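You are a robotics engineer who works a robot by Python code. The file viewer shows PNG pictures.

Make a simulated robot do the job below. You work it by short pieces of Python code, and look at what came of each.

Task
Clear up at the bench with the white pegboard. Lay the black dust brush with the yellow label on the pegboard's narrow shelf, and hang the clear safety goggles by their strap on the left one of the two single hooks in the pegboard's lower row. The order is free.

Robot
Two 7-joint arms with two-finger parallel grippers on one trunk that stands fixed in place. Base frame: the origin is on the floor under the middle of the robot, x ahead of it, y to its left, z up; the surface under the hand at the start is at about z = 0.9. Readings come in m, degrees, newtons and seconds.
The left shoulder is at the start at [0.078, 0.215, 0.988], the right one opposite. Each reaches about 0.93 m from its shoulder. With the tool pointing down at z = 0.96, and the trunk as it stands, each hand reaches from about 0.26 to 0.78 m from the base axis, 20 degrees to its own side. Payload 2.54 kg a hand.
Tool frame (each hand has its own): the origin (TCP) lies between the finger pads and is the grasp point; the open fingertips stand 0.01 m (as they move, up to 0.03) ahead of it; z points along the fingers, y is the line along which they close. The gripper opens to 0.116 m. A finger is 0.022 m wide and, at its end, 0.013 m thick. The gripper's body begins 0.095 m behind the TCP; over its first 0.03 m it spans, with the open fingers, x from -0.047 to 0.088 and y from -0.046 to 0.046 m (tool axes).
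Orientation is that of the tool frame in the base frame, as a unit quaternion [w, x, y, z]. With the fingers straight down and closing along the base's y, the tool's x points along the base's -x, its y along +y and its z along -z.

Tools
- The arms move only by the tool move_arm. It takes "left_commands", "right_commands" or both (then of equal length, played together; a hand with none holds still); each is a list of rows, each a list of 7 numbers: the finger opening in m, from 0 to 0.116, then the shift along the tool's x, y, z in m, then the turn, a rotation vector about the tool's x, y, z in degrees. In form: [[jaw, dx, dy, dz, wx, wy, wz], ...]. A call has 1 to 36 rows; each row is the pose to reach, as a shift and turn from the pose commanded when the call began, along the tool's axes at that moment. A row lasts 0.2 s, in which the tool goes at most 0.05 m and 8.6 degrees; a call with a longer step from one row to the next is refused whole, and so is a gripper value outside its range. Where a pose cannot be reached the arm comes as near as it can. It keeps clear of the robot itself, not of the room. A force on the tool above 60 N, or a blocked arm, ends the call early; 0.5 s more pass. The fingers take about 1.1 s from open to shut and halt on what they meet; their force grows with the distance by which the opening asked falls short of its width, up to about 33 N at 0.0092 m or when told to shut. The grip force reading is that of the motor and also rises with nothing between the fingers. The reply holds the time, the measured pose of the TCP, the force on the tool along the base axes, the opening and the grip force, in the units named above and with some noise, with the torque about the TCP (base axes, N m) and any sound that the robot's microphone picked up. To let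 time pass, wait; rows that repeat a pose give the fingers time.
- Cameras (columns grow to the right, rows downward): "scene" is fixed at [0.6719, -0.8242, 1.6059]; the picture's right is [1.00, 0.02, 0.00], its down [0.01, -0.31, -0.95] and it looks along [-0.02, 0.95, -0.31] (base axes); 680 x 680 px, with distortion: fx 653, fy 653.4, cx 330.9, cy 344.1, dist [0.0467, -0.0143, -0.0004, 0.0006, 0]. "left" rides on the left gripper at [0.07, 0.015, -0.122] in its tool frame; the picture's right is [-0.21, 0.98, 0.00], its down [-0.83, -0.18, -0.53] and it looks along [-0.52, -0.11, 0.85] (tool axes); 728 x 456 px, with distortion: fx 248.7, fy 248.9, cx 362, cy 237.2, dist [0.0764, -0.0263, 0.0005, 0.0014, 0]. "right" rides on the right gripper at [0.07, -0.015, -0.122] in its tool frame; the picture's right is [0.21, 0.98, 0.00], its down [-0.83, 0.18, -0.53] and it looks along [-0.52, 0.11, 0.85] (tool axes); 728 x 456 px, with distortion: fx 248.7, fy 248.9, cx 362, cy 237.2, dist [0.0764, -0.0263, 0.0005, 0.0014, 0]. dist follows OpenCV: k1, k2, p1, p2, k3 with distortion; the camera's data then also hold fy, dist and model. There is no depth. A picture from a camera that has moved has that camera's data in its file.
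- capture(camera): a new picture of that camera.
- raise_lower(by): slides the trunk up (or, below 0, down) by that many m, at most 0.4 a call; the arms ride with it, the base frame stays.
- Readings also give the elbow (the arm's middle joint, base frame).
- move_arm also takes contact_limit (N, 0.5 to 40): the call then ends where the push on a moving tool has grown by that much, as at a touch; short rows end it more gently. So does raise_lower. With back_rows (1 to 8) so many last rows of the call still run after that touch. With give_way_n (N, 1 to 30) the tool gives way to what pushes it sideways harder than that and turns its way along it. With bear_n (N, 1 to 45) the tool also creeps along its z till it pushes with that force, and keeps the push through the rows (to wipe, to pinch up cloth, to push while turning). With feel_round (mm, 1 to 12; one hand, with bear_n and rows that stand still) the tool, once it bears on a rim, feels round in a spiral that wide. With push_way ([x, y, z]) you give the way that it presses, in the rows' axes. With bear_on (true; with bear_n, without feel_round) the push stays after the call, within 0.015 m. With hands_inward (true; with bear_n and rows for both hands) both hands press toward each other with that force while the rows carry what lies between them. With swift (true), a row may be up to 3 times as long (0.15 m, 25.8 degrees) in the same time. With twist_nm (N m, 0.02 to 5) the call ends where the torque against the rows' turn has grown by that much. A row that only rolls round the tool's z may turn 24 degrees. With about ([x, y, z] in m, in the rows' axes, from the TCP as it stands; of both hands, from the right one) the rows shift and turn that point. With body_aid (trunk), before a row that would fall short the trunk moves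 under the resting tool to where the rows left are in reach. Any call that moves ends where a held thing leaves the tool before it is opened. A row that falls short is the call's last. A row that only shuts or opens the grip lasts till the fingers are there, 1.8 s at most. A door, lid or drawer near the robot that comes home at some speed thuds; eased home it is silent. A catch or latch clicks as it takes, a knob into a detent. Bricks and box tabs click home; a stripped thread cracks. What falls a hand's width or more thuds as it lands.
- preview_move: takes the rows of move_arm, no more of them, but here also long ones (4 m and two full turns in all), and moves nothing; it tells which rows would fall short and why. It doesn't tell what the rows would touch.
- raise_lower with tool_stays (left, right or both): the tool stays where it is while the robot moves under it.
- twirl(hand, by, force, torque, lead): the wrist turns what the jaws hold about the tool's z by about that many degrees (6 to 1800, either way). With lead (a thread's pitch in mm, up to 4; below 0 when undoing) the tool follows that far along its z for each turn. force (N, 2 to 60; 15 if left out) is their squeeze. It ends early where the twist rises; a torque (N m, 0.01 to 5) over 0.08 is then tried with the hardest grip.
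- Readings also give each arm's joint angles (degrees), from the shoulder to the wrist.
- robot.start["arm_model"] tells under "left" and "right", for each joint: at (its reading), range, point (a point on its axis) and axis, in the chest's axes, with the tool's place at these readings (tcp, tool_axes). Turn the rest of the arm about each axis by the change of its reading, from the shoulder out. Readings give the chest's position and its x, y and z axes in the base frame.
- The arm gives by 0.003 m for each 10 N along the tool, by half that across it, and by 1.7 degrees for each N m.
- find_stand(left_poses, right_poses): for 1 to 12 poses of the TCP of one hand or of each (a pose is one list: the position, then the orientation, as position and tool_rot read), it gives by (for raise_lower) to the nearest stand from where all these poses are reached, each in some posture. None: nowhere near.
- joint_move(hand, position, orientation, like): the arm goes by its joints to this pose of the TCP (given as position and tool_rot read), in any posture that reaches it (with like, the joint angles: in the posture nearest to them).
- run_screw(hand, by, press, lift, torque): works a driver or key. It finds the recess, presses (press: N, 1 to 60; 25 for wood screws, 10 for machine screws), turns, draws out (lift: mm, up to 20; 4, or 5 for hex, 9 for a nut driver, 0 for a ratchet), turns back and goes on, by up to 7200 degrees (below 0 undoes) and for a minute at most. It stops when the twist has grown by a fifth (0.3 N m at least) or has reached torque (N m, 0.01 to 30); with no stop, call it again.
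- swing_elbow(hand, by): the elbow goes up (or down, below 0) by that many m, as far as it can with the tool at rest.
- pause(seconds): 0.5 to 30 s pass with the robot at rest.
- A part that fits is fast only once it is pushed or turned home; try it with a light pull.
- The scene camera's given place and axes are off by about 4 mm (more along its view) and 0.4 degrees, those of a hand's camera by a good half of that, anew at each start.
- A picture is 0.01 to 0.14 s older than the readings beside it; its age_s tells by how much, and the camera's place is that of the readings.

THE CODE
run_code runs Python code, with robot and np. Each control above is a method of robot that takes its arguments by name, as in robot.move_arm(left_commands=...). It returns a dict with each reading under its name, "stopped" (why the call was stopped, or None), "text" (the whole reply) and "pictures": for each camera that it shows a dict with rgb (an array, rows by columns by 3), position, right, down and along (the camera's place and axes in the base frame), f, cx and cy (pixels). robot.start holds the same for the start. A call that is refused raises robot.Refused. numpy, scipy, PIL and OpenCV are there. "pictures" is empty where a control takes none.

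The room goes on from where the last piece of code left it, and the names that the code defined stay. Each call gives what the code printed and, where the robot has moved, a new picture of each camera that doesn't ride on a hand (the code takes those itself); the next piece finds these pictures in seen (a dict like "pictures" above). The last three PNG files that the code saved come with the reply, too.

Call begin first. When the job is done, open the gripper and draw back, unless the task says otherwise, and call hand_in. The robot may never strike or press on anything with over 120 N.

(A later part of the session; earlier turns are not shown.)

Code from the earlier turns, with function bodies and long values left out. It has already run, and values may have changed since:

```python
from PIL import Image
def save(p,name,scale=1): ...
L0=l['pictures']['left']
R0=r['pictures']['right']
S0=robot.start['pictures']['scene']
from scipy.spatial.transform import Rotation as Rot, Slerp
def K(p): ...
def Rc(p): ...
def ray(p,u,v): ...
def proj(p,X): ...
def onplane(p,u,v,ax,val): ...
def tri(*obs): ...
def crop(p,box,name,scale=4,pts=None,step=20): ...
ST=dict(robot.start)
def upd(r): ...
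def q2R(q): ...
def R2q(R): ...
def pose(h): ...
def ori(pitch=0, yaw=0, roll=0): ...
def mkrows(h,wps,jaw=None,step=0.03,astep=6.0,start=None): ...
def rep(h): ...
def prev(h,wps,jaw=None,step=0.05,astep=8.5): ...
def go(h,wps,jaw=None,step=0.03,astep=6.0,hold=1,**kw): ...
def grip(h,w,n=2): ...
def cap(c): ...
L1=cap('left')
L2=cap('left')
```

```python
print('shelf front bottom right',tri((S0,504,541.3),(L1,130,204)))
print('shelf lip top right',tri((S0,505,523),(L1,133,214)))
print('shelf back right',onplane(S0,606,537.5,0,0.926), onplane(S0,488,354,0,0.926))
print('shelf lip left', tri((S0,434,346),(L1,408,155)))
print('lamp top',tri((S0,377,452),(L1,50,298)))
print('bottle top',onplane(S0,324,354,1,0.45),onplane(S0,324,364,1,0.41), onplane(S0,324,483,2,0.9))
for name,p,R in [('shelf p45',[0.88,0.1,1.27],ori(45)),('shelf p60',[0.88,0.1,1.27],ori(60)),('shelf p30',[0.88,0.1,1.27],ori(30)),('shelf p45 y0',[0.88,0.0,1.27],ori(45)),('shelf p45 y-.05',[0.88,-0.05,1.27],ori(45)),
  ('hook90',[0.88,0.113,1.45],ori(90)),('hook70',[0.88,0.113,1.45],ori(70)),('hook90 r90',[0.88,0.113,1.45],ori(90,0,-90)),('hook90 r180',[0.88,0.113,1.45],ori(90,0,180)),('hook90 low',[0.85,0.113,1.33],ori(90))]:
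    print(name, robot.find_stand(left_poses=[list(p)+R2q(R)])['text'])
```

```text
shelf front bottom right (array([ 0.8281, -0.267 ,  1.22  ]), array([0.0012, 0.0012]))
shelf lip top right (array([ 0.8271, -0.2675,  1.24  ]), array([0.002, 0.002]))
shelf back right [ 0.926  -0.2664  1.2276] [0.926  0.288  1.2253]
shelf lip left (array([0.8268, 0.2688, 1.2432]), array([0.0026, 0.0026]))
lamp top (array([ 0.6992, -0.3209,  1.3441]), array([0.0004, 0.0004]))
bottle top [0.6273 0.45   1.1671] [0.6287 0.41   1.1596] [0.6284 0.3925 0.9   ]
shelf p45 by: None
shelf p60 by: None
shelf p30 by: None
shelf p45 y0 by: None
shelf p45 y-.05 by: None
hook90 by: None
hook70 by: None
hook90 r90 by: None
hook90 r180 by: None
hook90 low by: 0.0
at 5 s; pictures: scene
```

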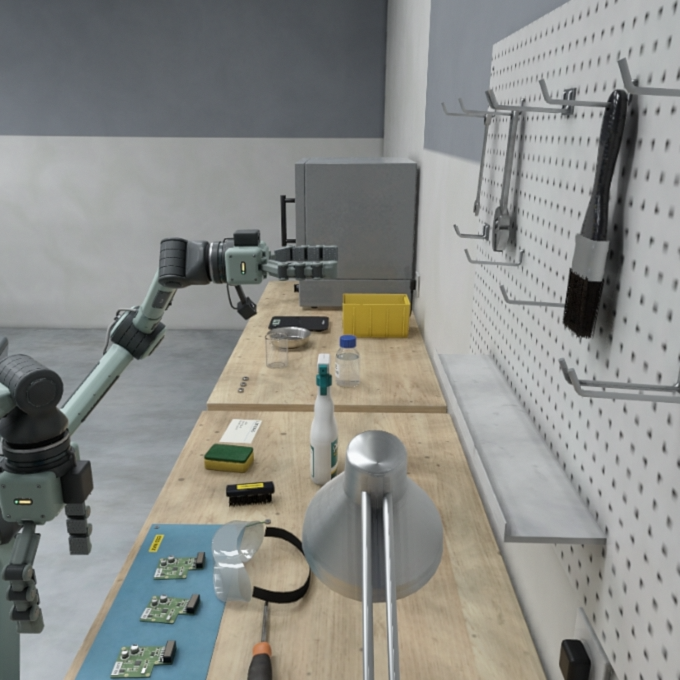

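```python
from scipy.optimize import least_squares
AM=robot.start['arm_model']
def rod(a,t):
    a=a/np.linalg.norm(a);Kx=np.array([[0,-a[2],a[1]],[a[2],0,-a[0]],[-a[1],a[0],0]])
    return np.eye(3)+np.sin(t)*Kx+(1-np.cos(t))*Kx@Kx
def fk(h,q,cz=0.9881,full=False):
    m=AM[h];R=np.eye(3);t=np.zeros(3);pts=[]
    for i in range(7):
        P=np.array(m['point'][i]);Ri=rod(np.array(m['axis'][i]),np.radians(q[i]-m['at'][i]))
        pts.append(R@P+t)
        t=t+R@(P-Ri@P);R=R@Ri
    c=np.array([0.0478,-0.0004,cz])
    p=R@np.array(m['tcp'])+t+c;M=R@np.array(m['tool_axes']).T
    return (p,M,np.array(pts)+c) if full else (p,M)
print(fk('left',ST['left_joint angles'],0.9879,True),ST['left_position'])
rng=np.random.default_rng(0)
def ik(h,p,R,cz=1.05,q0=None,n=6,mar=2):
    lo,hi=np.array(AM[h]['range']).T;lo=lo+mar;hi=hi-mar;Mt=R.as_matrix();best=None
    def f(q):
        a,M=fk(h,q,cz);return np.r_[(a-p),0.2*Rot.from_matrix(Mt.T@M).as_rotvec()]
    for k in range(n):
        s=np.clip(q0,lo+.01,hi-.01) if (k==0 and q0 is not None) else rng.uniform(lo,hi)
        r=least_squares(f,s,bounds=(lo,hi),max_nfev=60,x_scale=50)
        e=np.linalg.norm(r.fun)
        if best is None or e<best[0]: best=(e,r.x)
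        if e<3e-4:break
    return best
pts=fk('left',ST['left_joint angles'],0.9879,True)[2]
print(np.linalg.norm(pts[3]-pts[1]),np.linalg.norm(pts[5]-pts[3]))
q=np.array(ST['left_joint angles']);
for a in (2,10,20,30): 
    q[3]=a;P=fk('left',q,0.9879,True)[2];print(a,np.linalg.norm(P[5]-P[1]))
import time;t0=time.time()
for pit in (45,55,65,75,85,95,105):
    e,q=ik('left',np.array([0.875,0.2,1.26]),ori(pit),n=3);print('shelf',pit,round(e,4),q.round(0))
for pit in (80,90,100,110,120):
    e,q=ik('left',np.array([0.87,0.113,1.44]),ori(pit,-7),n=3);print('hook',pit,round(e,4),q.round(0))
print(time.time()-t0)
```

```text
(array([0.6498, 0.1463, 1.4158]), array([[ 0.0218, -0.0062,  0.9997],
       [-0.0006,  1.    ,  0.0062],
       [-0.9998, -0.0007,  0.0218]]), array([[0.0778, 0.1502, 0.9879],
       [0.0778, 0.2146, 0.9879],
       [0.1332, 0.2721, 1.056 ],
       [0.2692, 0.3896, 1.2238],
       [0.3223, 0.3201, 1.2916],
       [0.4149, 0.1448, 1.4107],
       [0.4698, 0.1452, 1.4118]])) [0.6495, 0.1471, 1.4154]
0.35057494133966677 0.3406264801334104
2 0.6906391652005004
10 0.6909013240504631
20 0.6864979790870681
30 0.676871084535524
shelf 45 0.029 [ 122.    1. -132.    7.  130.  -67.    4.]
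shelf 55 0.0311 [ 117.    2.  -11.    4. -162.   65.  170.]
shelf 65 0.0 [120.  19. -96.  41.  80. -54.  27.]
shelf 75 0.0 [ 89.   4. -11.  55.   7. -68.   7.]
shelf 85 0.0 [ 92.  23. -48.  63.  26. -54.  33.]
shelf 95 0.0 [110.  32. -92.  68.  23. -38.  73.]
shelf 105 0.0328 [ 127.  -21.  145.   61. -162.   34.   25.]
hook 80 0.0162 [124.  -5. -21.   7.  23. -47.   2.]
hook 90 0.0 [ 122.    4.  -77.   21. -114.   38. -162.]
hook 100 0.0 [135. -19. 137.  38. 105.  17. 122.]
hook 110 0.0 [114.  14. -77.  44.  19. -25.  63.]
hook 120 0.0056 [  98.  -21.   41.   43. -162.   18.  121.]
9.506467342376709
at 5 s; pictures: none, as the robot has not moved
```

```python
r=go('left',[([0.50,0.2,1.30],ori(65)),([0.47,0.14,1.13],ori(0))],step=0.035)
L3=cap('left')
r=go('left',[([0.53,0.12,1.09],ori(-22))])
L4=cap('left')
save(L3,'a.png',2);save(L4,'b.png',2)
```

```text
left t 8.7 stop: None | p [0.474  0.144  1.1435] z [ 0.088 -0.006 -0.996] y [-0.002  1.    -0.006] F [-0.3, -0.3, -1.4] T [0.04, 0.01, 0.03] w 0.116 g 0.0 
   J [-44.2, 146.7, 90.3, 82.8, -56.6, 115.1, -122.6] elbow [0.2884, 0.3915, 1.2061] chest 0.9887
   >> left hand out of reach, approached as far as the arm can: row 17 (row 17: joint 2, 6 at its end (1 is at the shoulder); short by 0.014 m and 5.0 degrees) | left joints allow a turn about the tool's z of: [50.0, -290.0]
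left t 9.1 stop: None | p [0.4738 0.1432 1.1402] z [ 0.08  -0.008 -0.997] y [-0.002  1.    -0.008] F [0.4, 0.2, 0.2] T [0.01, 0.04, 0.02] w 0.116 g 0.1 
   J [-44.5, 146.8, 90.1, 82.5, -56.4, 115.1, -122.7] elbow [0.2898, 0.3911, 1.2079] chest 0.9887
   >> left hand out of reach, approached as far as the arm can: row 1 (row 1: joint 2, 6 at its end (1 is at the shoulder); short by 0.015 m and 5.0 degrees) | left joints allow a turn about the tool's z of: [50.0, -290.0]
at 9 s; pictures: scene, a.png, b.png
```

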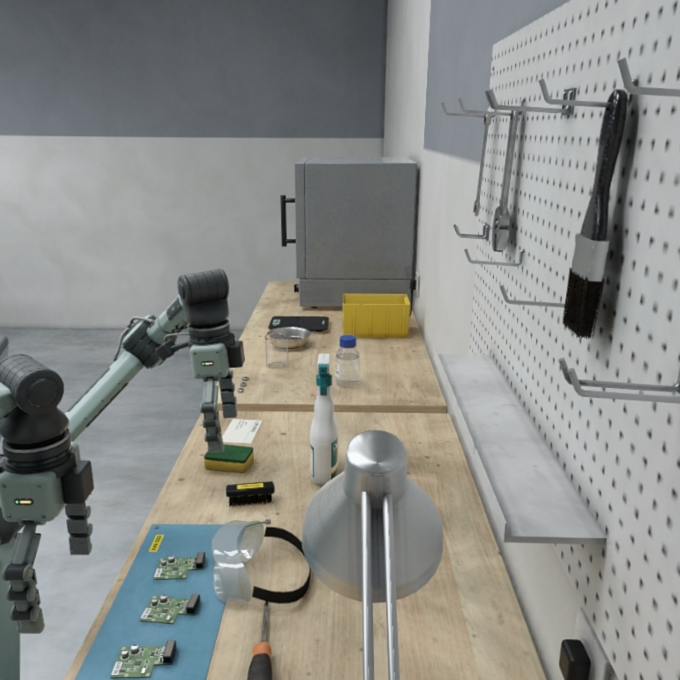

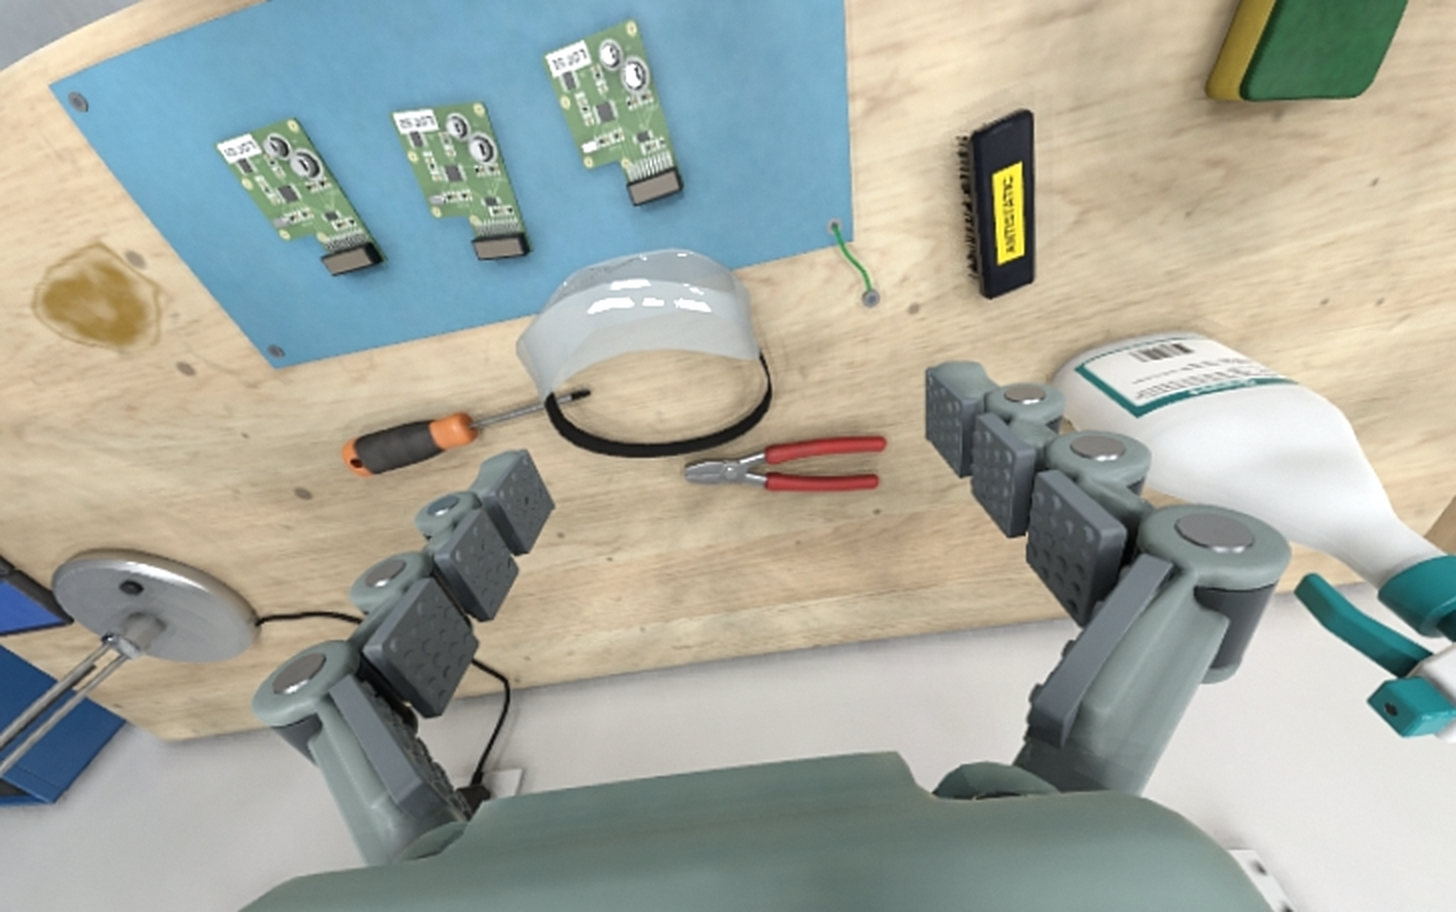

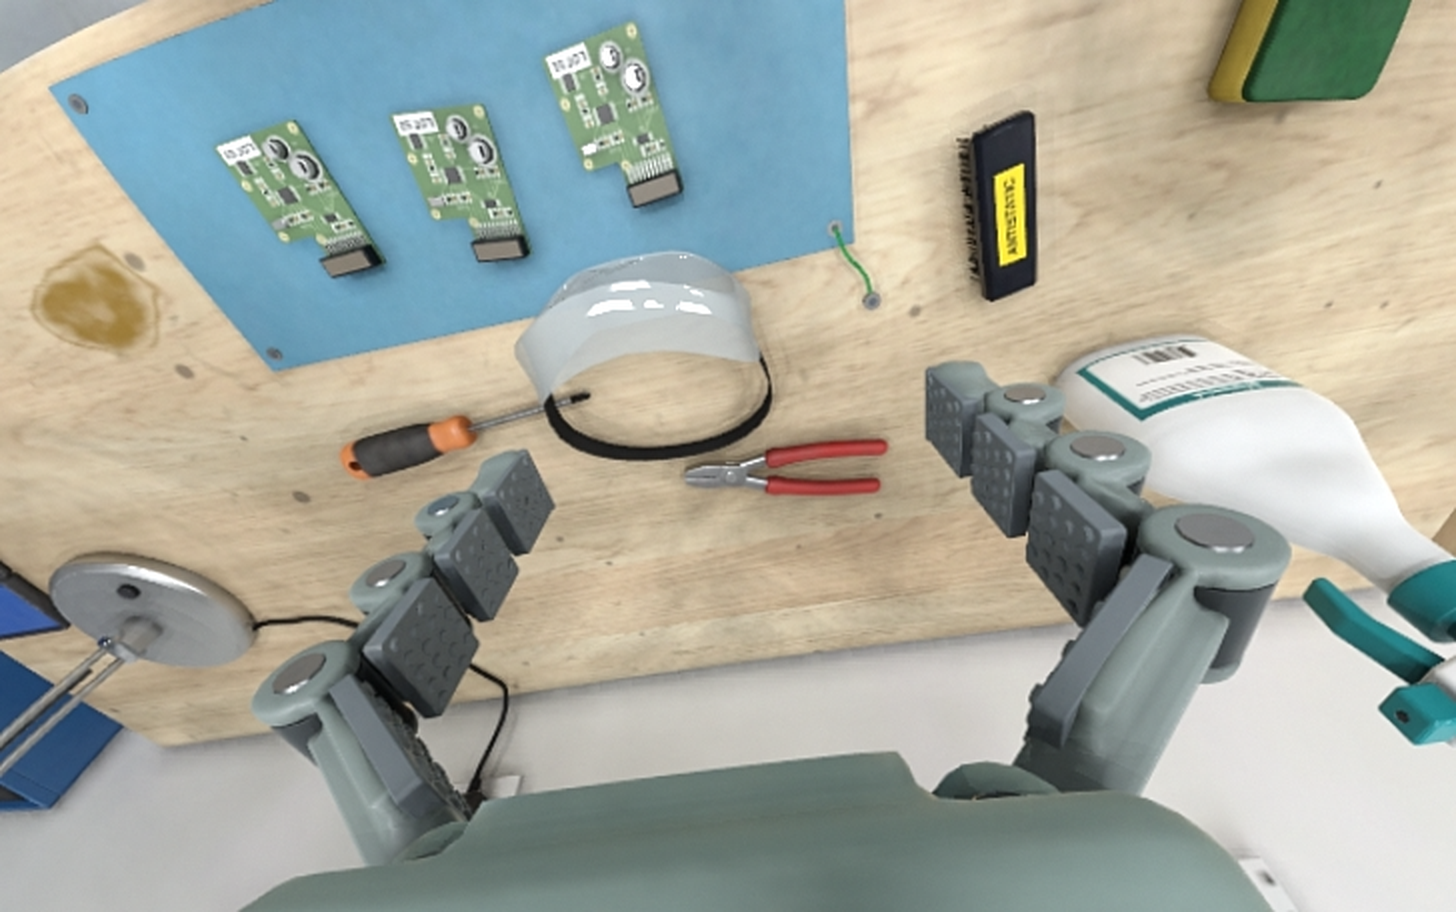

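```python
crop(L4,(245,115,405,245),'a.png',8,step=10)
crop(L4,(465,45,535,160),'b.png',8,step=10)
crop(S0,(205,475,320,610),'c.png',8,step=10)
```

```text
at 9 s; pictures: a.png, b.png, c.png
```

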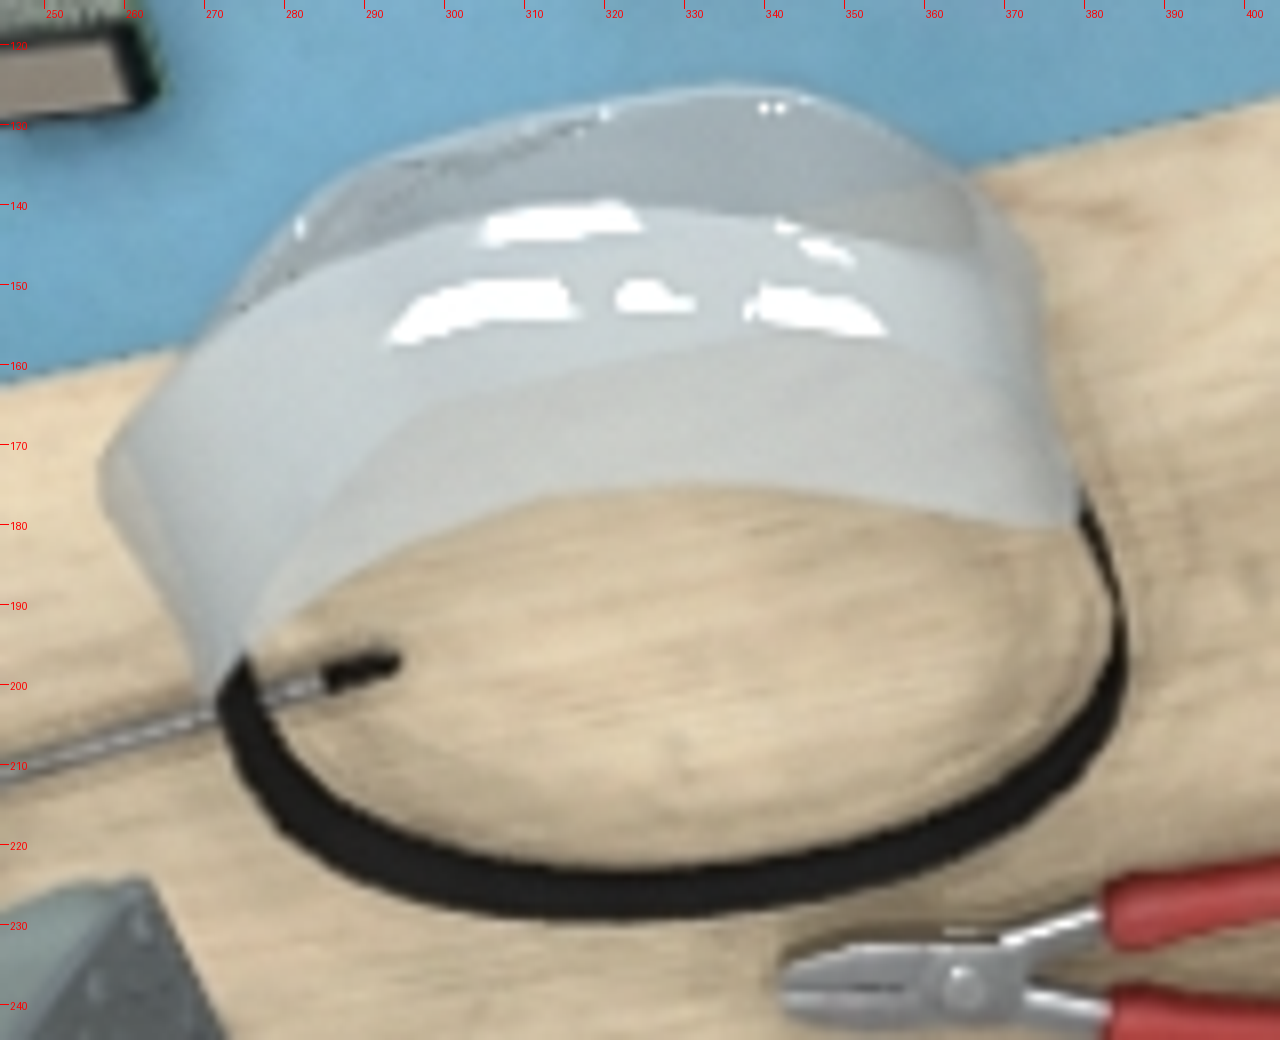

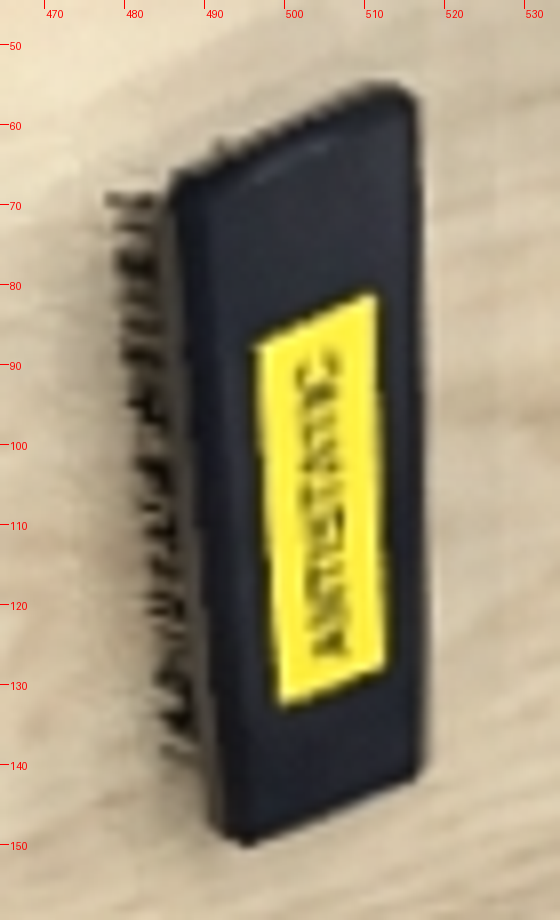

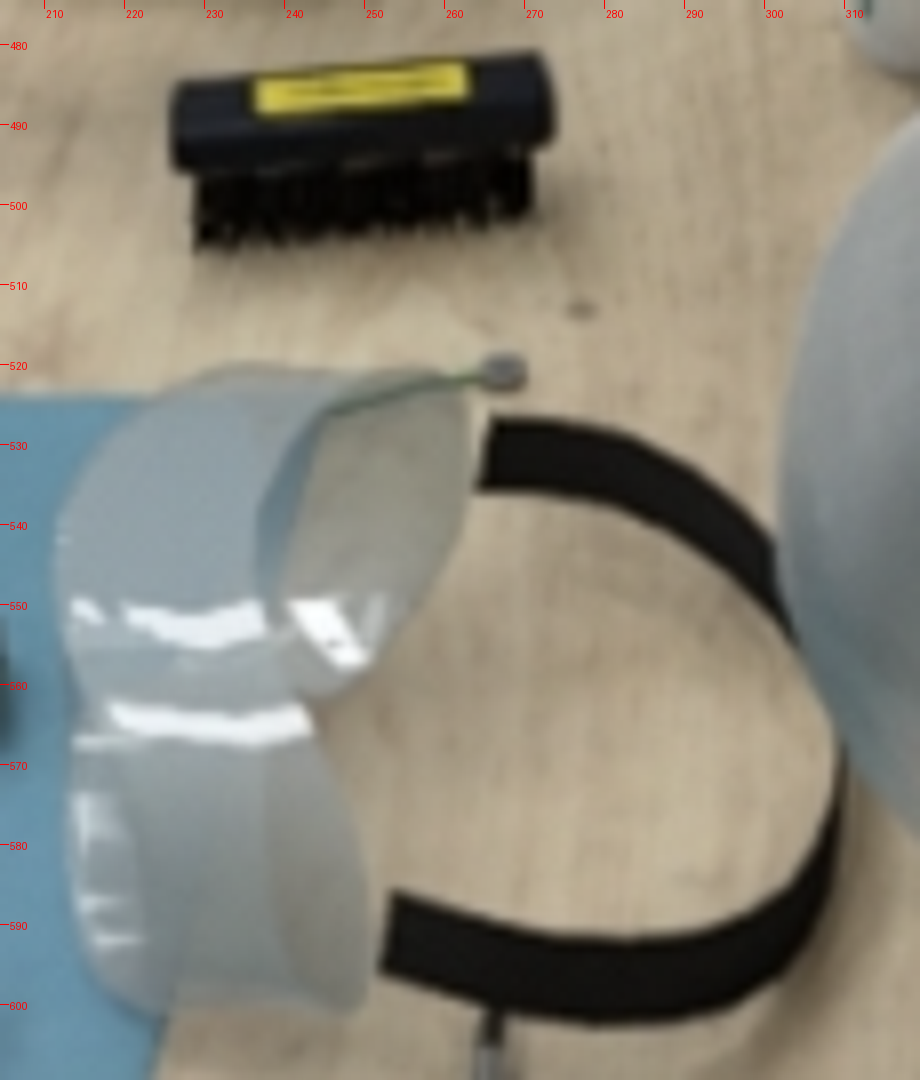

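```python
def corr(p,d):
    q=dict(p);Rm=Rc(p);q['position']=np.array(p['position'])+Rm@d[:3]
    Rn=Rm@Rot.from_rotvec(d[3:]).as_matrix();q['right'],q['down'],q['along']=Rn.T;return q
OBS={
'tip':[('s',S0,465,248.7),('l',L2,338.5,170.2),('l',L1,348,270.8)],
'bend':[('s',S0,470,261.3),('l',L2,335.6,155),('l',L1,346.7,262)],
'root':[('s',S0,519.5,264.3),('l',L2,338.5,139.5),('l',L1,350.5,251.5)],
'stud':[('s',S0,267.3,520.9),('l',L0,397,238.7),('l',L4,435.3,149.5),('r',R0,584.3,293)],
'matc':[('s',S0,152,524),('l',L0,366.3,103.6),('r',R0,681,179.7)],
'esd':[('s',S0,156.3,542.7),('l',L0,327.2,134.4),('r',R0,631.2,189)],
'lab1':[('s',S0,236.8,488.7),('l',L4,496.2,87.3),('l',L0,433.5,207.5)],
'lab2':[('s',S0,236.2,484.3),('l',L4,511.5,81),('l',L0,444,204.3)],
'lab3':[('s',S0,262.7,482.3),('l',L4,512.6,127.7),('l',L0,450.7,232)],
'lab4':[('s',S0,263.3,486.8),('l',L4,499.3,133),('l',L0,441.3,234.7)],
'matstud2':[('l',L4,38.5,51.7),('l',L0,87,178),('r',R0,384.5,125.2)],
'matstud3':[('l',L4,137.3,176.7),('l',L0,155.5,258.3),('r',R0,359.7,226.3)],
'shelfR':[('s',S0,504,541.3),('l',L1,130,204)],
'lampTop':[('s',S0,377,452),('l',L1,50,298)],
}
def bundle(OBS,zfix={}):
    names=list(OBS);X0=np.array([tri(*[o[1:] for o in OBS[n]])[0] for n in names])
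    sig=np.r_[.004,.004,.006,[np.radians(.4)]*3,[.0025]*3,[np.radians(.25)]*3,[.0025]*3,[np.radians(.25)]*3]
    def f(x):
        D={'s':x[:6]*sig[:6],'l':x[6:12]*sig[6:12],'r':x[12:18]*sig[12:18]};X=x[18:].reshape(-1,3);r=[x[:18]]
        for n,P in zip(names,X):
            for c,p,u,v in OBS[n]: r.append((proj(corr(p,D[c]),P)[0]-[u,v])/0.7)
            if n in zfix:r.append([(P[2]-zfix[n])/0.002])
        return np.concatenate(r)
    s=least_squares(f,np.r_[np.zeros(18),X0.ravel()],loss='soft_l1',x_scale=np.r_[np.ones(18),np.ones(X0.size)*.003])
    x=s.x;D={'s':x[:6]*sig[:6],'l':x[6:12]*sig[6:12],'r':x[12:18]*sig[12:18]}
    PT=dict(zip(names,x[18:].reshape(-1,3)))
    for n in names: print(n,PT[n],[np.round(proj(corr(p,D[c]),PT[n])[0]-[u,v],1).tolist() for c,p,u,v in OBS[n]])
    print(x[:18].round(2));return D,PT
D,PT=bundle(OBS)
cs=lambda p:corr(p,D['s']);cl=lambda p:corr(p,D['l']);cr=lambda p:corr(p,D['r'])
# strap edges
topS=[(265.7,526.3),(272,526.5),(282,528),(292,534),(300,541),(253.5,585.7),(263,589),(272,591.3),(283,592),(293,590.5),(302,586),(307,578)]
botS=[(264.3,535.7),(272,536),(282,538.5),(292,544),(300,551),(252,595.5),(263,599.5),(272,601.7),(283,602.3),(293,601),(302,596),(307,588)]
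topL=[(271.5,202),(274,210),(280,218.5),(290,225),(305,228.7),(320,229.5),(340,228),(360,223.3),(375,215.5),(383,207),(385.5,197),(383.7,187),(380,176)]
botL=[(276,198),(280,207),(290,216),(305,221),(320,222.5),(340,221.3),(360,216.5),(375,207.5),(381,200)]
import matplotlib
matplotlib.use('Agg');import matplotlib.pyplot as plt
fig,ax=plt.subplots(2,3,figsize=(15,10))
for j,z in enumerate((0.93,0.938,0.946)):
    for i,(a,b,zz) in enumerate(((topS,topL,z),(botS,botL,z-0.016))):
        A=np.array([onplane(cs(S0),u,v,2,zz) for u,v in a]);B=np.array([onplane(cl(L4),u,v,2,zz) for u,v in b])
        ax[i,j].plot(A[:,0],A[:,1],'ro');ax[i,j].plot(B[:,0],B[:,1],'b.-');ax[i,j].set_aspect('equal');ax[i,j].set_title(str(zz));ax[i,j].grid()
plt.tight_layout();plt.savefig('a.png',dpi=80)
```

```text
tip [0.8446 0.1127 1.4405] [[0.1, 0.5], [0.2, 0.1], [-0.0, 0.5]]
bend [0.8527 0.1128 1.4231] [[-0.0, -0.0], [-0.0, -0.1], [0.0, 0.1]]
root [0.9233 0.1125 1.4198] [[-0.1, -0.5], [-0.1, -0.3], [-0.2, -0.2]]
stud [0.5301 0.2392 0.9015] [[-0.1, 0.1], [0.2, 0.3], [-0.1, -0.1], [0.0, -0.1]]
matc [0.3155 0.2279 0.8992] [[0.0, 0.3], [-0.1, -0.2], [0.1, 0.4]]
esd [0.3402 0.1684 0.9017] [[-0.1, -0.1], [0.1, 0.3], [-0.0, -0.3]]
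lab1 [0.4645 0.2979 0.9345] [[-0.0, -0.0], [-0.1, -0.1], [0.2, 0.1]]
lab2 [0.4618 0.3124 0.936 ] [[0.3, -0.1], [-0.1, -0.2], [0.0, 0.1]]
lab3 [0.5121 0.3214 0.9355] [[-0.2, 0.0], [-0.3, 0.0], [0.5, 0.1]]
lab4 [0.5152 0.3076 0.9338] [[-0.0, -0.1], [-0.4, -0.1], [0.5, 0.1]]
matstud2 [ 0.329  -0.1909  0.9019] [[0.1, -0.2], [-0.1, 0.3], [-0.0, -0.1]]
matstud3 [ 0.4804 -0.1907  0.9012] [[-0.2, -0.5], [0.3, 0.4], [-0.1, 0.1]]
shelfR [ 0.8302 -0.2728  1.2225] [[-0.1, 0.2], [0.2, 0.2]]
lampTop [ 0.7014 -0.3299  1.3476] [[0.1, -0.2], [-0.3, -0.3]]
[ 0.37 -0.24 -0.16 -0.61  0.21 -0.15  0.11 -0.35 -1.02 -1.42  0.2  -0.92
 -0.18  0.18 -0.58 -0.05  0.2   0.13]
Traceback (most recent call last):
  File "code12", line 42, in <module>
    import matplotlib
ModuleNotFoundError: No module named 'matplotlib'
at 9 s; pictures: none, as the robot has not moved
```

```python
def ell(par,t):
    cx,cy,a,b,th=par[:5];c,s=np.cos(th),np.sin(th)
    x=a*np.cos(t);y=b*np.sin(t);return np.c_[cx+c*x-s*y,cy+s*x+c*y]
T=np.linspace(-1.9,1.9,600)
S0c,L4c=cs(S0),cl(L4)
def f(par):
    E=ell(par,T);r=[]
    for cam,pts,z in((S0c,topS,par[5]),(S0c,botS,par[6]),(L4c,topL,par[5]),(L4c,botL,par[6])):
        U=proj(cam,np.c_[E,np.full(len(E),z)])
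        for u in pts:
            d=np.linalg.norm(U-u,axis=1);i=min(max(d.argmin(),1),len(U)-2);tg=U[i+1]-U[i-1];tg/=np.linalg.norm(tg)
            w=u-U[i];r.append(tg[0]*w[1]-tg[1]*w[0])
    return np.array(r)
s=least_squares(f,[0.52,0.11,0.08,0.07,0,0.94,0.924],x_scale=[.01]*4+[.1]+[.01]*2,diff_step=1e-3);EP=s.x;print(EP,np.abs(s.fun).max(),s.fun.std())
e1=onplane(S0c,265.7,526.3,2,EP[5]);e2=onplane(S0c,253.5,585.7,2,EP[5]);print('ends',e1,e2,np.degrees(np.arctan2(-(e1-e2)[0],(e1-e2)[1])))
print(ell(EP,np.radians(np.arange(-90,91,15))))
for nm,(u,v) in dict(c1=(486,66),c2=(516,55),c3=(517.5,141.5),c4=(495,150)).items(): print(nm,onplane(L4c,u,v,2,0.932))
print('lens front',onplane(L4c,315,141,2,0.96),onplane(L4c,330,126,2,0.905),onplane(S0c,211,545,1,0.11),onplane(S0c,213,570,1,0.06))
print('bristle bottom',onplane(S0c,229,505.5,1,0.288),'block bottom',onplane(S0c,227,496,1,0.286))
print('wrench head', tri((S0c,497,251),(cl(L2),727.5-678/2,455.5-648/2)))
```

```text
[0.5611 0.0809 0.0523 0.0849 0.1485 0.9366 0.917 ] 5.128097624781289 2.7798279921694014
ends [0.5364 0.1699 0.9366] [0.5362 0.0135 0.9366] -0.071475794877289
[[ 0.5737 -0.0031]
 [ 0.5866  0.0018]
 [ 0.5979  0.0121]
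 [ 0.6066  0.027 ]
 [ 0.6122  0.0456]
 [ 0.6143  0.0666]
 [ 0.6129  0.0886]
 [ 0.6078  0.1101]
 [ 0.5996  0.1295]
 [ 0.5888  0.1457]
 [ 0.5761  0.1574]
 [ 0.5624  0.164 ]
 [ 0.5486  0.1648]]
c1 [0.4427 0.2863 0.932 ]
c2 [0.4401 0.3152 0.932 ]
c3 [0.5319 0.3319 0.932 ]
c4 [0.5365 0.3064 0.932 ]
lens front [0.4685 0.0911 0.96  ] [0.4683 0.1039 0.905 ] [0.4517 0.11   0.9396] [0.4643 0.06   0.9285]
bristle bottom [0.4495 0.288  0.903 ] block bottom [0.447  0.286  0.9253]
wrench head (array([0.9074, 0.1866, 1.4233]), array([0.0015, 0.0015]))
at 9 s; pictures: none, as the robot has not moved
```

```python
def strap(par,t,off):
    c=par[:3];Rm=Rot.from_rotvec(par[3:6]).as_matrix();a,b,w=par[6:9]
    P=np.c_[a*np.cos(t),b*np.sin(t),np.full(len(t),off*w)];return P@Rm.T+c
L0c=cl(L0);R0c=cr(R0)
top0=[(264.5,283),(270,292),(280,296),(300,297.3),(320,296),(340,292),(352,286),(357.3,276),(357,267)]
bot0=[(272,283),(280,287),(300,290.3),(320,289.3),(340,285.5),(352,280)]
def f(par):
    r=[]
    for cam,pts,off in((S0c,topS,.5),(S0c,botS,-.5),(L4c,topL,.5),(L4c,botL,-.5),(L0c,top0,.5),(L0c,bot0,-.5)):
        U=proj(cam,strap(par,T,off))
        for u in pts:
            d=np.linalg.norm(U-u,axis=1);i=min(max(d.argmin(),1),len(U)-2);tg=U[i+1]-U[i-1];tg/=np.linalg.norm(tg)
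            w=u-U[i];r.append(tg[0]*w[1]-tg[1]*w[0])
    return np.array(r)
s=least_squares(f,[0.535,0.09,0.93,0.01,0.01,0.01,0.075,0.078,0.018],x_scale=[.01]*3+[.1]*3+[.01]*3);EP=s.x;print(EP,np.degrees(EP[3:6]),np.abs(s.fun).max(),s.fun.std())
tt=np.radians(np.arange(-90,91,15));print(strap(EP,tt,0))
PP=np.r_[strap(EP,tt,.5),strap(EP,tt,-.5)]
crop(L4,(245,115,405,245),'a.png',6,step=10,pts=proj(L4c,PP))
crop(S0,(205,475,320,610),'b.png',6,step=10,pts=proj(S0c,PP))
crop(R0,(430,230,600,350),'c.png',6,step=10,pts=proj(R0c,PP))
```

```text
[ 0.558   0.0801  0.9302 -0.018   0.3015 -0.003   0.0654  0.0831  0.0173] [-1.0331 17.2734 -0.1702] 2.348199467764079 0.9841495200928243
[[ 0.5579 -0.003   0.9317]
 [ 0.5741 -0.0002  0.9266]
 [ 0.5892  0.008   0.9218]
 [ 0.6021  0.0211  0.9175]
 [ 0.612   0.0382  0.9141]
 [ 0.6183  0.0582  0.9118]
 [ 0.6204  0.0797  0.9107]
 [ 0.6183  0.1012  0.911 ]
 [ 0.6121  0.1213  0.9126]
 [ 0.6021  0.1386  0.9153]
 [ 0.5892  0.1519  0.9191]
 [ 0.5741  0.1602  0.9237]
 [ 0.558   0.1632  0.9286]]
at 9 s; pictures: a.png, b.png, c.png
```

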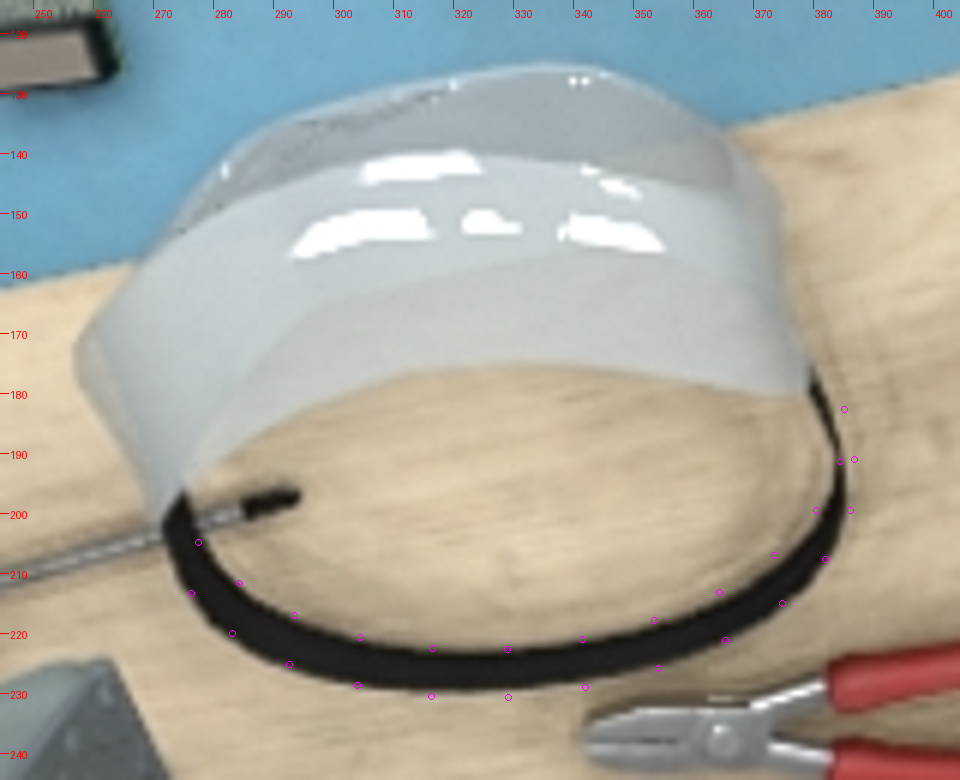

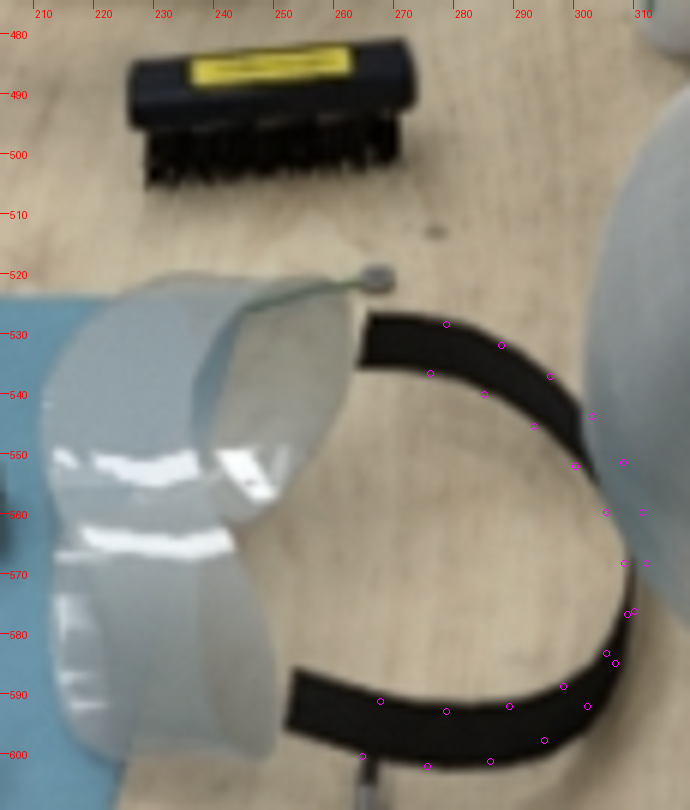

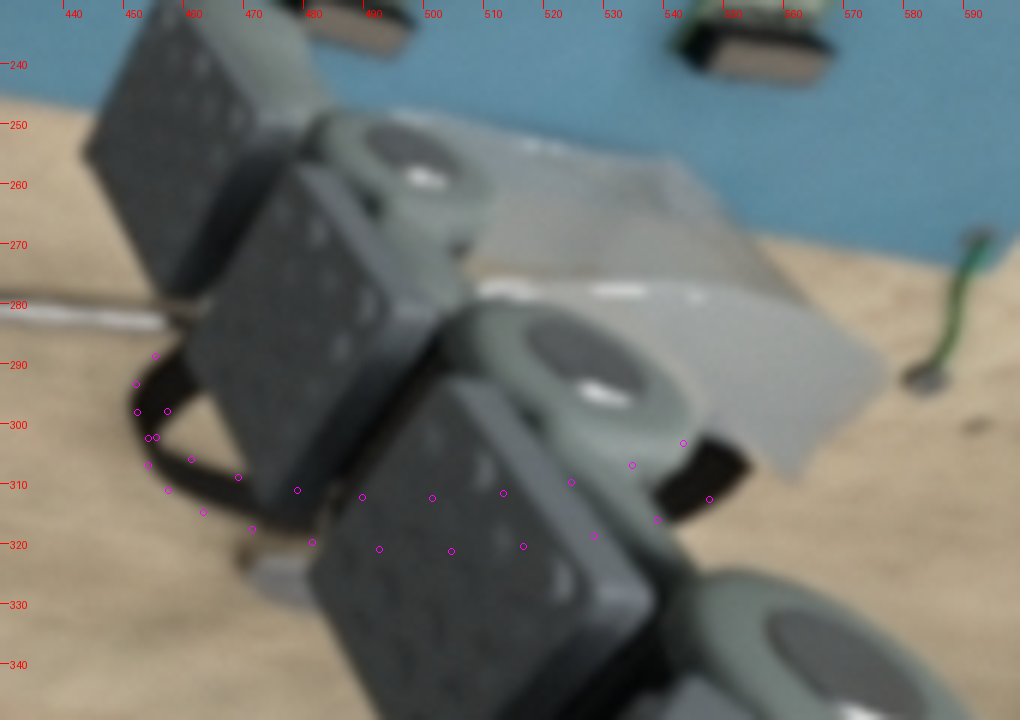

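```python
def ikn(h,p,R,q0,cz,w=2e-4,mar=3):
    lo,hi=np.array(AM[h]['range']).T;lo=lo+mar;hi=hi-mar;Mt=R.as_matrix();q0=np.array(q0,float)
    def f(q):
        a,M=fk(h,q,cz);return np.r_[(a-p),0.2*Rot.from_matrix(Mt.T@M).as_rotvec(),w*0.05*(q-q0)]
    r=least_squares(f,np.clip(q0,lo+.01,hi-.01),bounds=(lo,hi),max_nfev=100,x_scale=50)
    return np.linalg.norm(r.fun[:6]),r.x
def show(h,p,R,q0,cz=1.05,name=''):
    e,q=ikn(h,np.array(p,float),R,q0,cz);print(name,round(e,4),q.round(0),'elbow',fk(h,q,cz,True)[2][3].round(3));return q
for q0 in ([100,50,-90,90,90,-100,30],[100,50,-90,90,-90,100,-150],[70,30,-60,90,60,-100,30]):
    q=show('left',[0.555,0.162,0.93],ori(0),q0,name='pick')
    q=show('left',[0.555,0.162,1.1],ori(20),q,name='lift')
    q=show('left',[0.62,0.17,1.3],ori(60),q,name='mid')
    q=show('left',[0.80,0.195,1.39],ori(105),q,name='pre')
    q=show('left',[0.88,0.195,1.36],ori(105),q,name='hang');print()
```

```text
pick 0.0 [ 101.   41.  -87.   95.  100. -100.   56.] elbow [0.35  0.428 1.105]
lift 0.0 [ 116.   41.  -79.   98.   97. -104.   58.] elbow [0.323 0.431 1.176]
mid 0.0 [128.  40. -77.  94.  73. -90.  52.] elbow [0.296 0.425 1.226]
pre 0.0 [112.  35. -78.  76.  20. -45.  65.] elbow [0.353 0.398 1.167]
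hang 0.0 [108.  25. -79.  56.  15. -33.  67.] elbow [0.385 0.348 1.155]

pick 0.0 [ 101.   41.  -87.   95.  -80.  100. -124.] elbow [0.351 0.428 1.105]
lift 0.0 [ 116.   41.  -79.   98.  -83.  104. -122.] elbow [0.323 0.431 1.176]
mid 0.0 [ 128.   40.  -77.   94. -107.   90. -128.] elbow [0.296 0.425 1.226]
pre 0.0 [ 112.   35.  -78.   76. -160.   45. -115.] elbow [0.353 0.398 1.167]
hang 0.0009 [ 127.   23. -120.   56. -161.   27.  -80.] elbow [0.348 0.333 1.24 ]

pick 0.0 [  86.   38.  -66.   95.   89. -112.   57.] elbow [0.365 0.415 1.038]
lift 0.0 [ 107.   39.  -66.   98.   90. -112.   58.] elbow [0.347 0.42  1.139]
mid 0.0 [119.  38. -65.  94.  67. -96.  49.] elbow [0.324 0.415 1.199]
pre 0.0 [106.  33. -68.  76.  18. -47.  58.] elbow [0.367 0.391 1.142]
hang 0.0 [104.  24. -69.  56.  13. -34.  60.] elbow [0.393 0.342 1.135]
at 9 s; pictures: none, as the robot has not moved
```

```python
upd(robot.raise_lower(by=0.06)); rep('left'); print(ST['trunk travel left (down, up)'])
r=go('left',[([0.42,0.24,1.36],ori(55,-35))])
cz=ST['chest position'][2]
qa=np.array(ST['left_joint angles'])
qb=show('left',[0.42,0.24,1.36],ori(55,-35),[120,55,-80,110,70,-70,50],cz)
for t in np.linspace(0,1,9):
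    p,M,P=fk('left',qa+(qb-qa)*t,cz,True);print(round(t,2),p.round(3),P[5].round(3),P[3].round(3))
```

```text
left t 10.4 stop: None | p [0.4751 0.1449 1.1993] z [ 0.08  -0.008 -0.997] y [-0.002  1.    -0.008] F [-0.2, -0.1, 0.7] T [0.0, 0.01, -0.01] w 0.116 g 0.1 
   J [-44.5, 146.8, 90.3, 82.3, -56.5, 115.3, -122.8] elbow [0.2918, 0.3925, 1.2646] chest 1.0463
[-0.285, 0.004]
left t 13.3 stop: None | p [0.4195 0.239  1.3606] z [ 0.673 -0.47  -0.571] y [ 0.572  0.82  -0.   ] F [0.0, 0.0, 0.2] T [0.02, 0.0, 0.02] w 0.116 g 0.1 
   J [-28.0, 118.3, 97.4, 93.9, -59.5, 91.1, -164.1] elbow [0.1624, 0.5141, 1.2141] chest 1.0497
   >> left joints allow a turn about the tool's z of: [10.0, -360.0]
 0.0 [135.  59. -60.  94. 113. -99.  20.] elbow [0.209 0.505 1.196]
0.0 [0.42  0.24  1.361] [0.262 0.35  1.495] [0.162 0.513 1.213]
0.12 [0.357 0.231 1.452] [0.213 0.413 1.488] [0.101 0.535 1.191]
0.25 [0.284 0.293 1.556] [0.179 0.481 1.461] [0.066 0.551 1.147]
0.38 [0.238 0.428 1.619] [0.172 0.536 1.421] [0.064 0.561 1.099]
0.5 [0.271 0.565 1.61 ] [0.193 0.564 1.388] [0.091 0.565 1.064]
0.62 [0.38  0.602 1.558] [0.233 0.557 1.38 ] [0.136 0.56  1.054]
0.75 [0.483 0.504 1.501] [0.269 0.512 1.404] [0.181 0.549 1.077]
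0.88 [0.497 0.346 1.436] [0.281 0.439 1.448] [0.21  0.53  1.128]
1.0 [0.42 0.24 1.36] [0.262 0.35  1.495] [0.209 0.505 1.196]
at 13 s; pictures: scene
```

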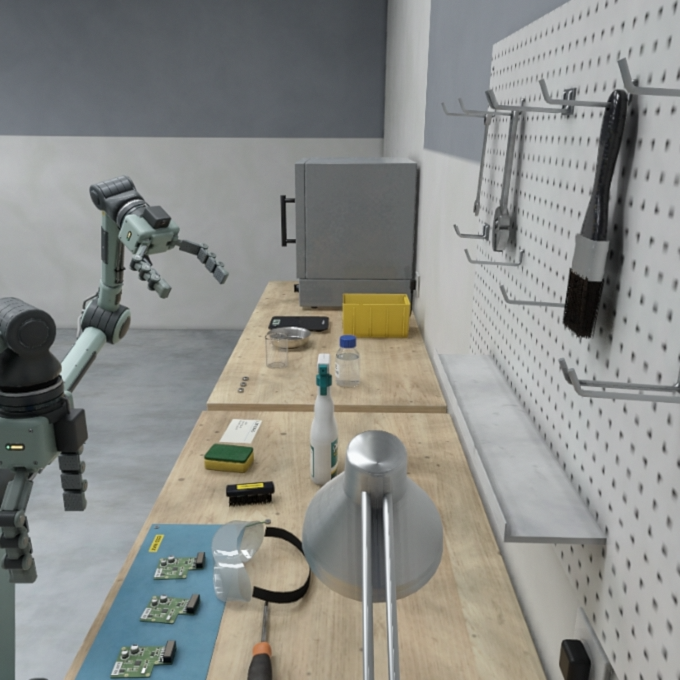

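```python
def jm(h,q,cz=None):
    cz=ST['chest position'][2] if cz is None else cz
    p,M=fk(h,q,cz)
    r=upd(robot.joint_move(hand=h,position=[float(x) for x in p],orientation=R2q(Rot.from_matrix(M)),like=[float(x) for x in q]));rep(h);return r
qm=qa+(qb-qa)*0.62
jm('left',qm)
if np.abs(np.array(ST['left_joint angles'])-qm).max()<40:
    jm('left',qb)
```

```text
Traceback (most recent call last):
  File "code17", line 7, in <module>
    jm('left',qm)
    ~~^^^^^^^^^^^
  File "code17", line 5, in jm
    r=upd(robot.joint_move(hand=h,position=[float(x) for x in p],orientation=R2q(Rot.from_matrix(M)),like=[float(x) for x in q]));rep(h);return r
          ~~~~~~~~~~~~~~~~^^^^^^^^^^^^^^^^^^^^^^^^^^^^^^^^^^^^^^^^^^^^^^^^^^^^^^^^^^^^^^^^^^^^^^^^^^^^^^^^^^^^^^^^^^^^^^^^^^^^^^
Refused: it found no way there; nothing moved
at 13 s; pictures: scene
```

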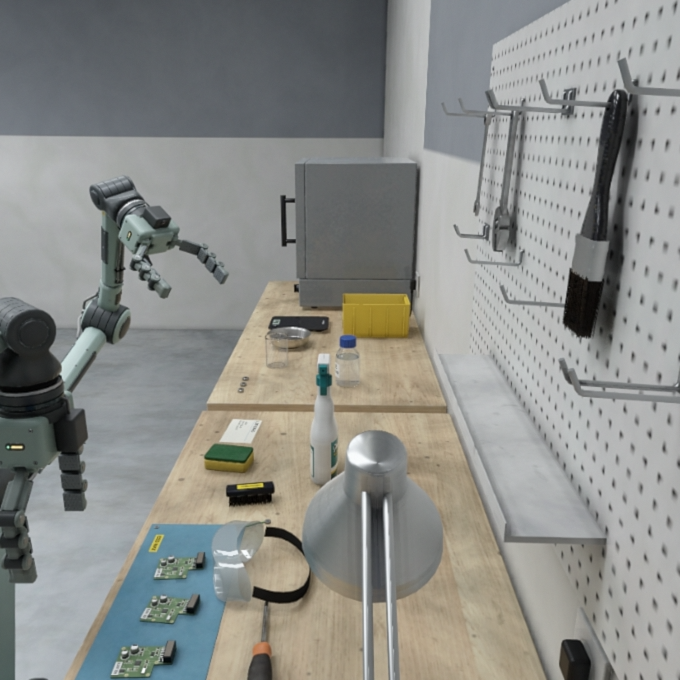

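```python
for t in (0.22,0.44,0.66,0.85,1.0):
    qm=qa+(qb-qa)*t
    print(t,qm.round(0))
    try: jm('left',qm)
    except robot.Refused as e: print('refused',e);break
    if np.abs(np.array(ST['left_joint angles'])-qm).max()>40: break
```

```text
0.22 [   8.  105.   63.   94.  -22.   49. -124.]
left t 15.3 stop: None | p [0.3011 0.2695 1.5335] z [ 0.493 -0.827  0.271] y [ 0.466 -0.012 -0.885] F [-0.3, -0.4, 0.7] T [0.0, 0.02, -0.02] w 0.116 g 0.0 
   J [8.8, 105.4, 61.9, 93.9, -21.4, 49.0, -123.6] elbow [0.0687, 0.5509, 1.1583] chest 1.0489
0.44 [ 44.  92.  28.  94.  16.   7. -83.]
refused it found no way there; nothing moved
at 15 s; pictures: scene
```

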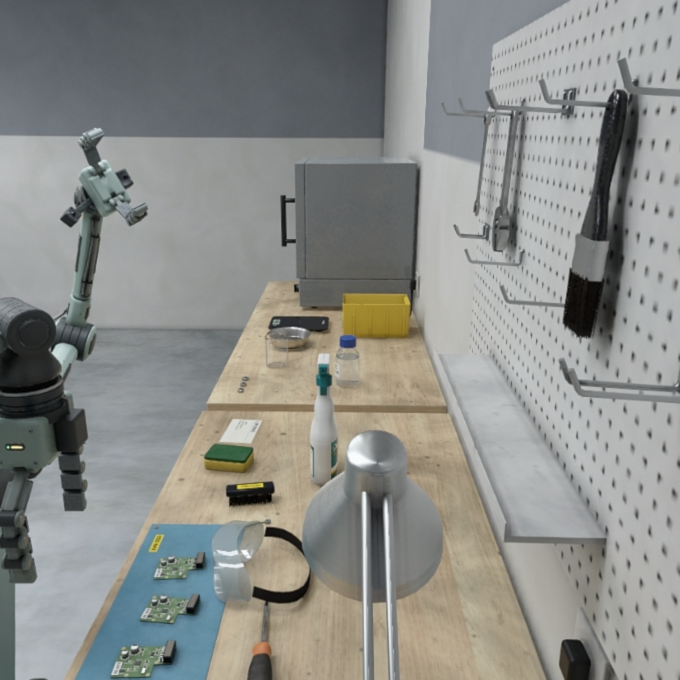

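```python
cz=ST['chest position'][2]
p,R=pose('left')
qc=show('left',p,R,[120,65,-50,94,130,-50,60],cz)
cands=[qa+(qb-qa)*t for t in (0.8,0.9,1.0)]+[qc]
for qm in cands:
    print(qm.round(0))
    try: jm('left',qm);break
    except robot.Refused as e: print('refused',e)
```

```text
0.0 [130.  72. -46.  94. 133. -59.  74.] elbow [0.163 0.543 1.139]
[103.  71. -28.  94.  78. -61. -17.]
refused it found no way there; nothing moved
[119.  65. -44.  94.  95. -80.   1.]
refused it found no way there; nothing moved
[135.  59. -60.  94. 113. -99.  20.]
refused it found no way there; nothing moved
[130.  72. -46.  94. 133. -59.  74.]
refused it found no way there; nothing moved
at 15 s; pictures: scene
```

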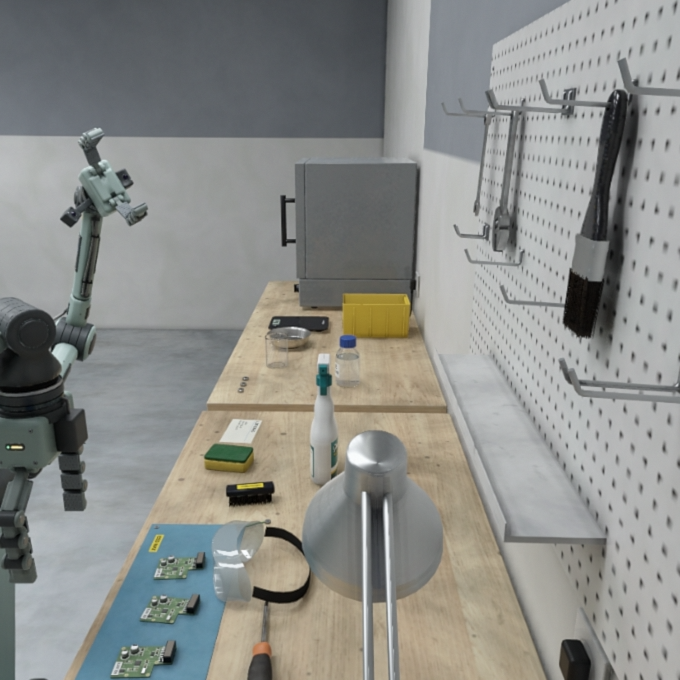

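```python
q0=np.array(ST['left_joint angles'])
cands=[[70,70,0,94,-21,49,-124],[40,75,30,94,-21,49,-124],[9,75,62,94,-21,49,-124],[100,60,-30,94,-40,49,-124]]
for qm in cands:
    p,M,P=fk('left',qm,cz,True);print(qm,p.round(2),P[3].round(2))
    try: jm('left',qm);break
    except robot.Refused as e: print('refused',e)
```

```text
[70, 70, 0, 94, -21, 49, -124] [0.36 0.35 1.48] [0.2  0.54 1.03]
refused it found no way there; nothing moved
[40, 75, 30, 94, -21, 49, -124] [0.34 0.43 1.46] [0.14 0.56 1.  ]
refused it found no way there; nothing moved
[9, 75, 62, 94, -21, 49, -124] [0.31 0.49 1.45] [0.1  0.56 0.98]
refused it found no way there; nothing moved
[100, 60, -30, 94, -40, 49, -124] [0.41 0.21 1.49] [0.26 0.51 1.1 ]
refused it found no way there; nothing moved
at 15 s; pictures: scene
```

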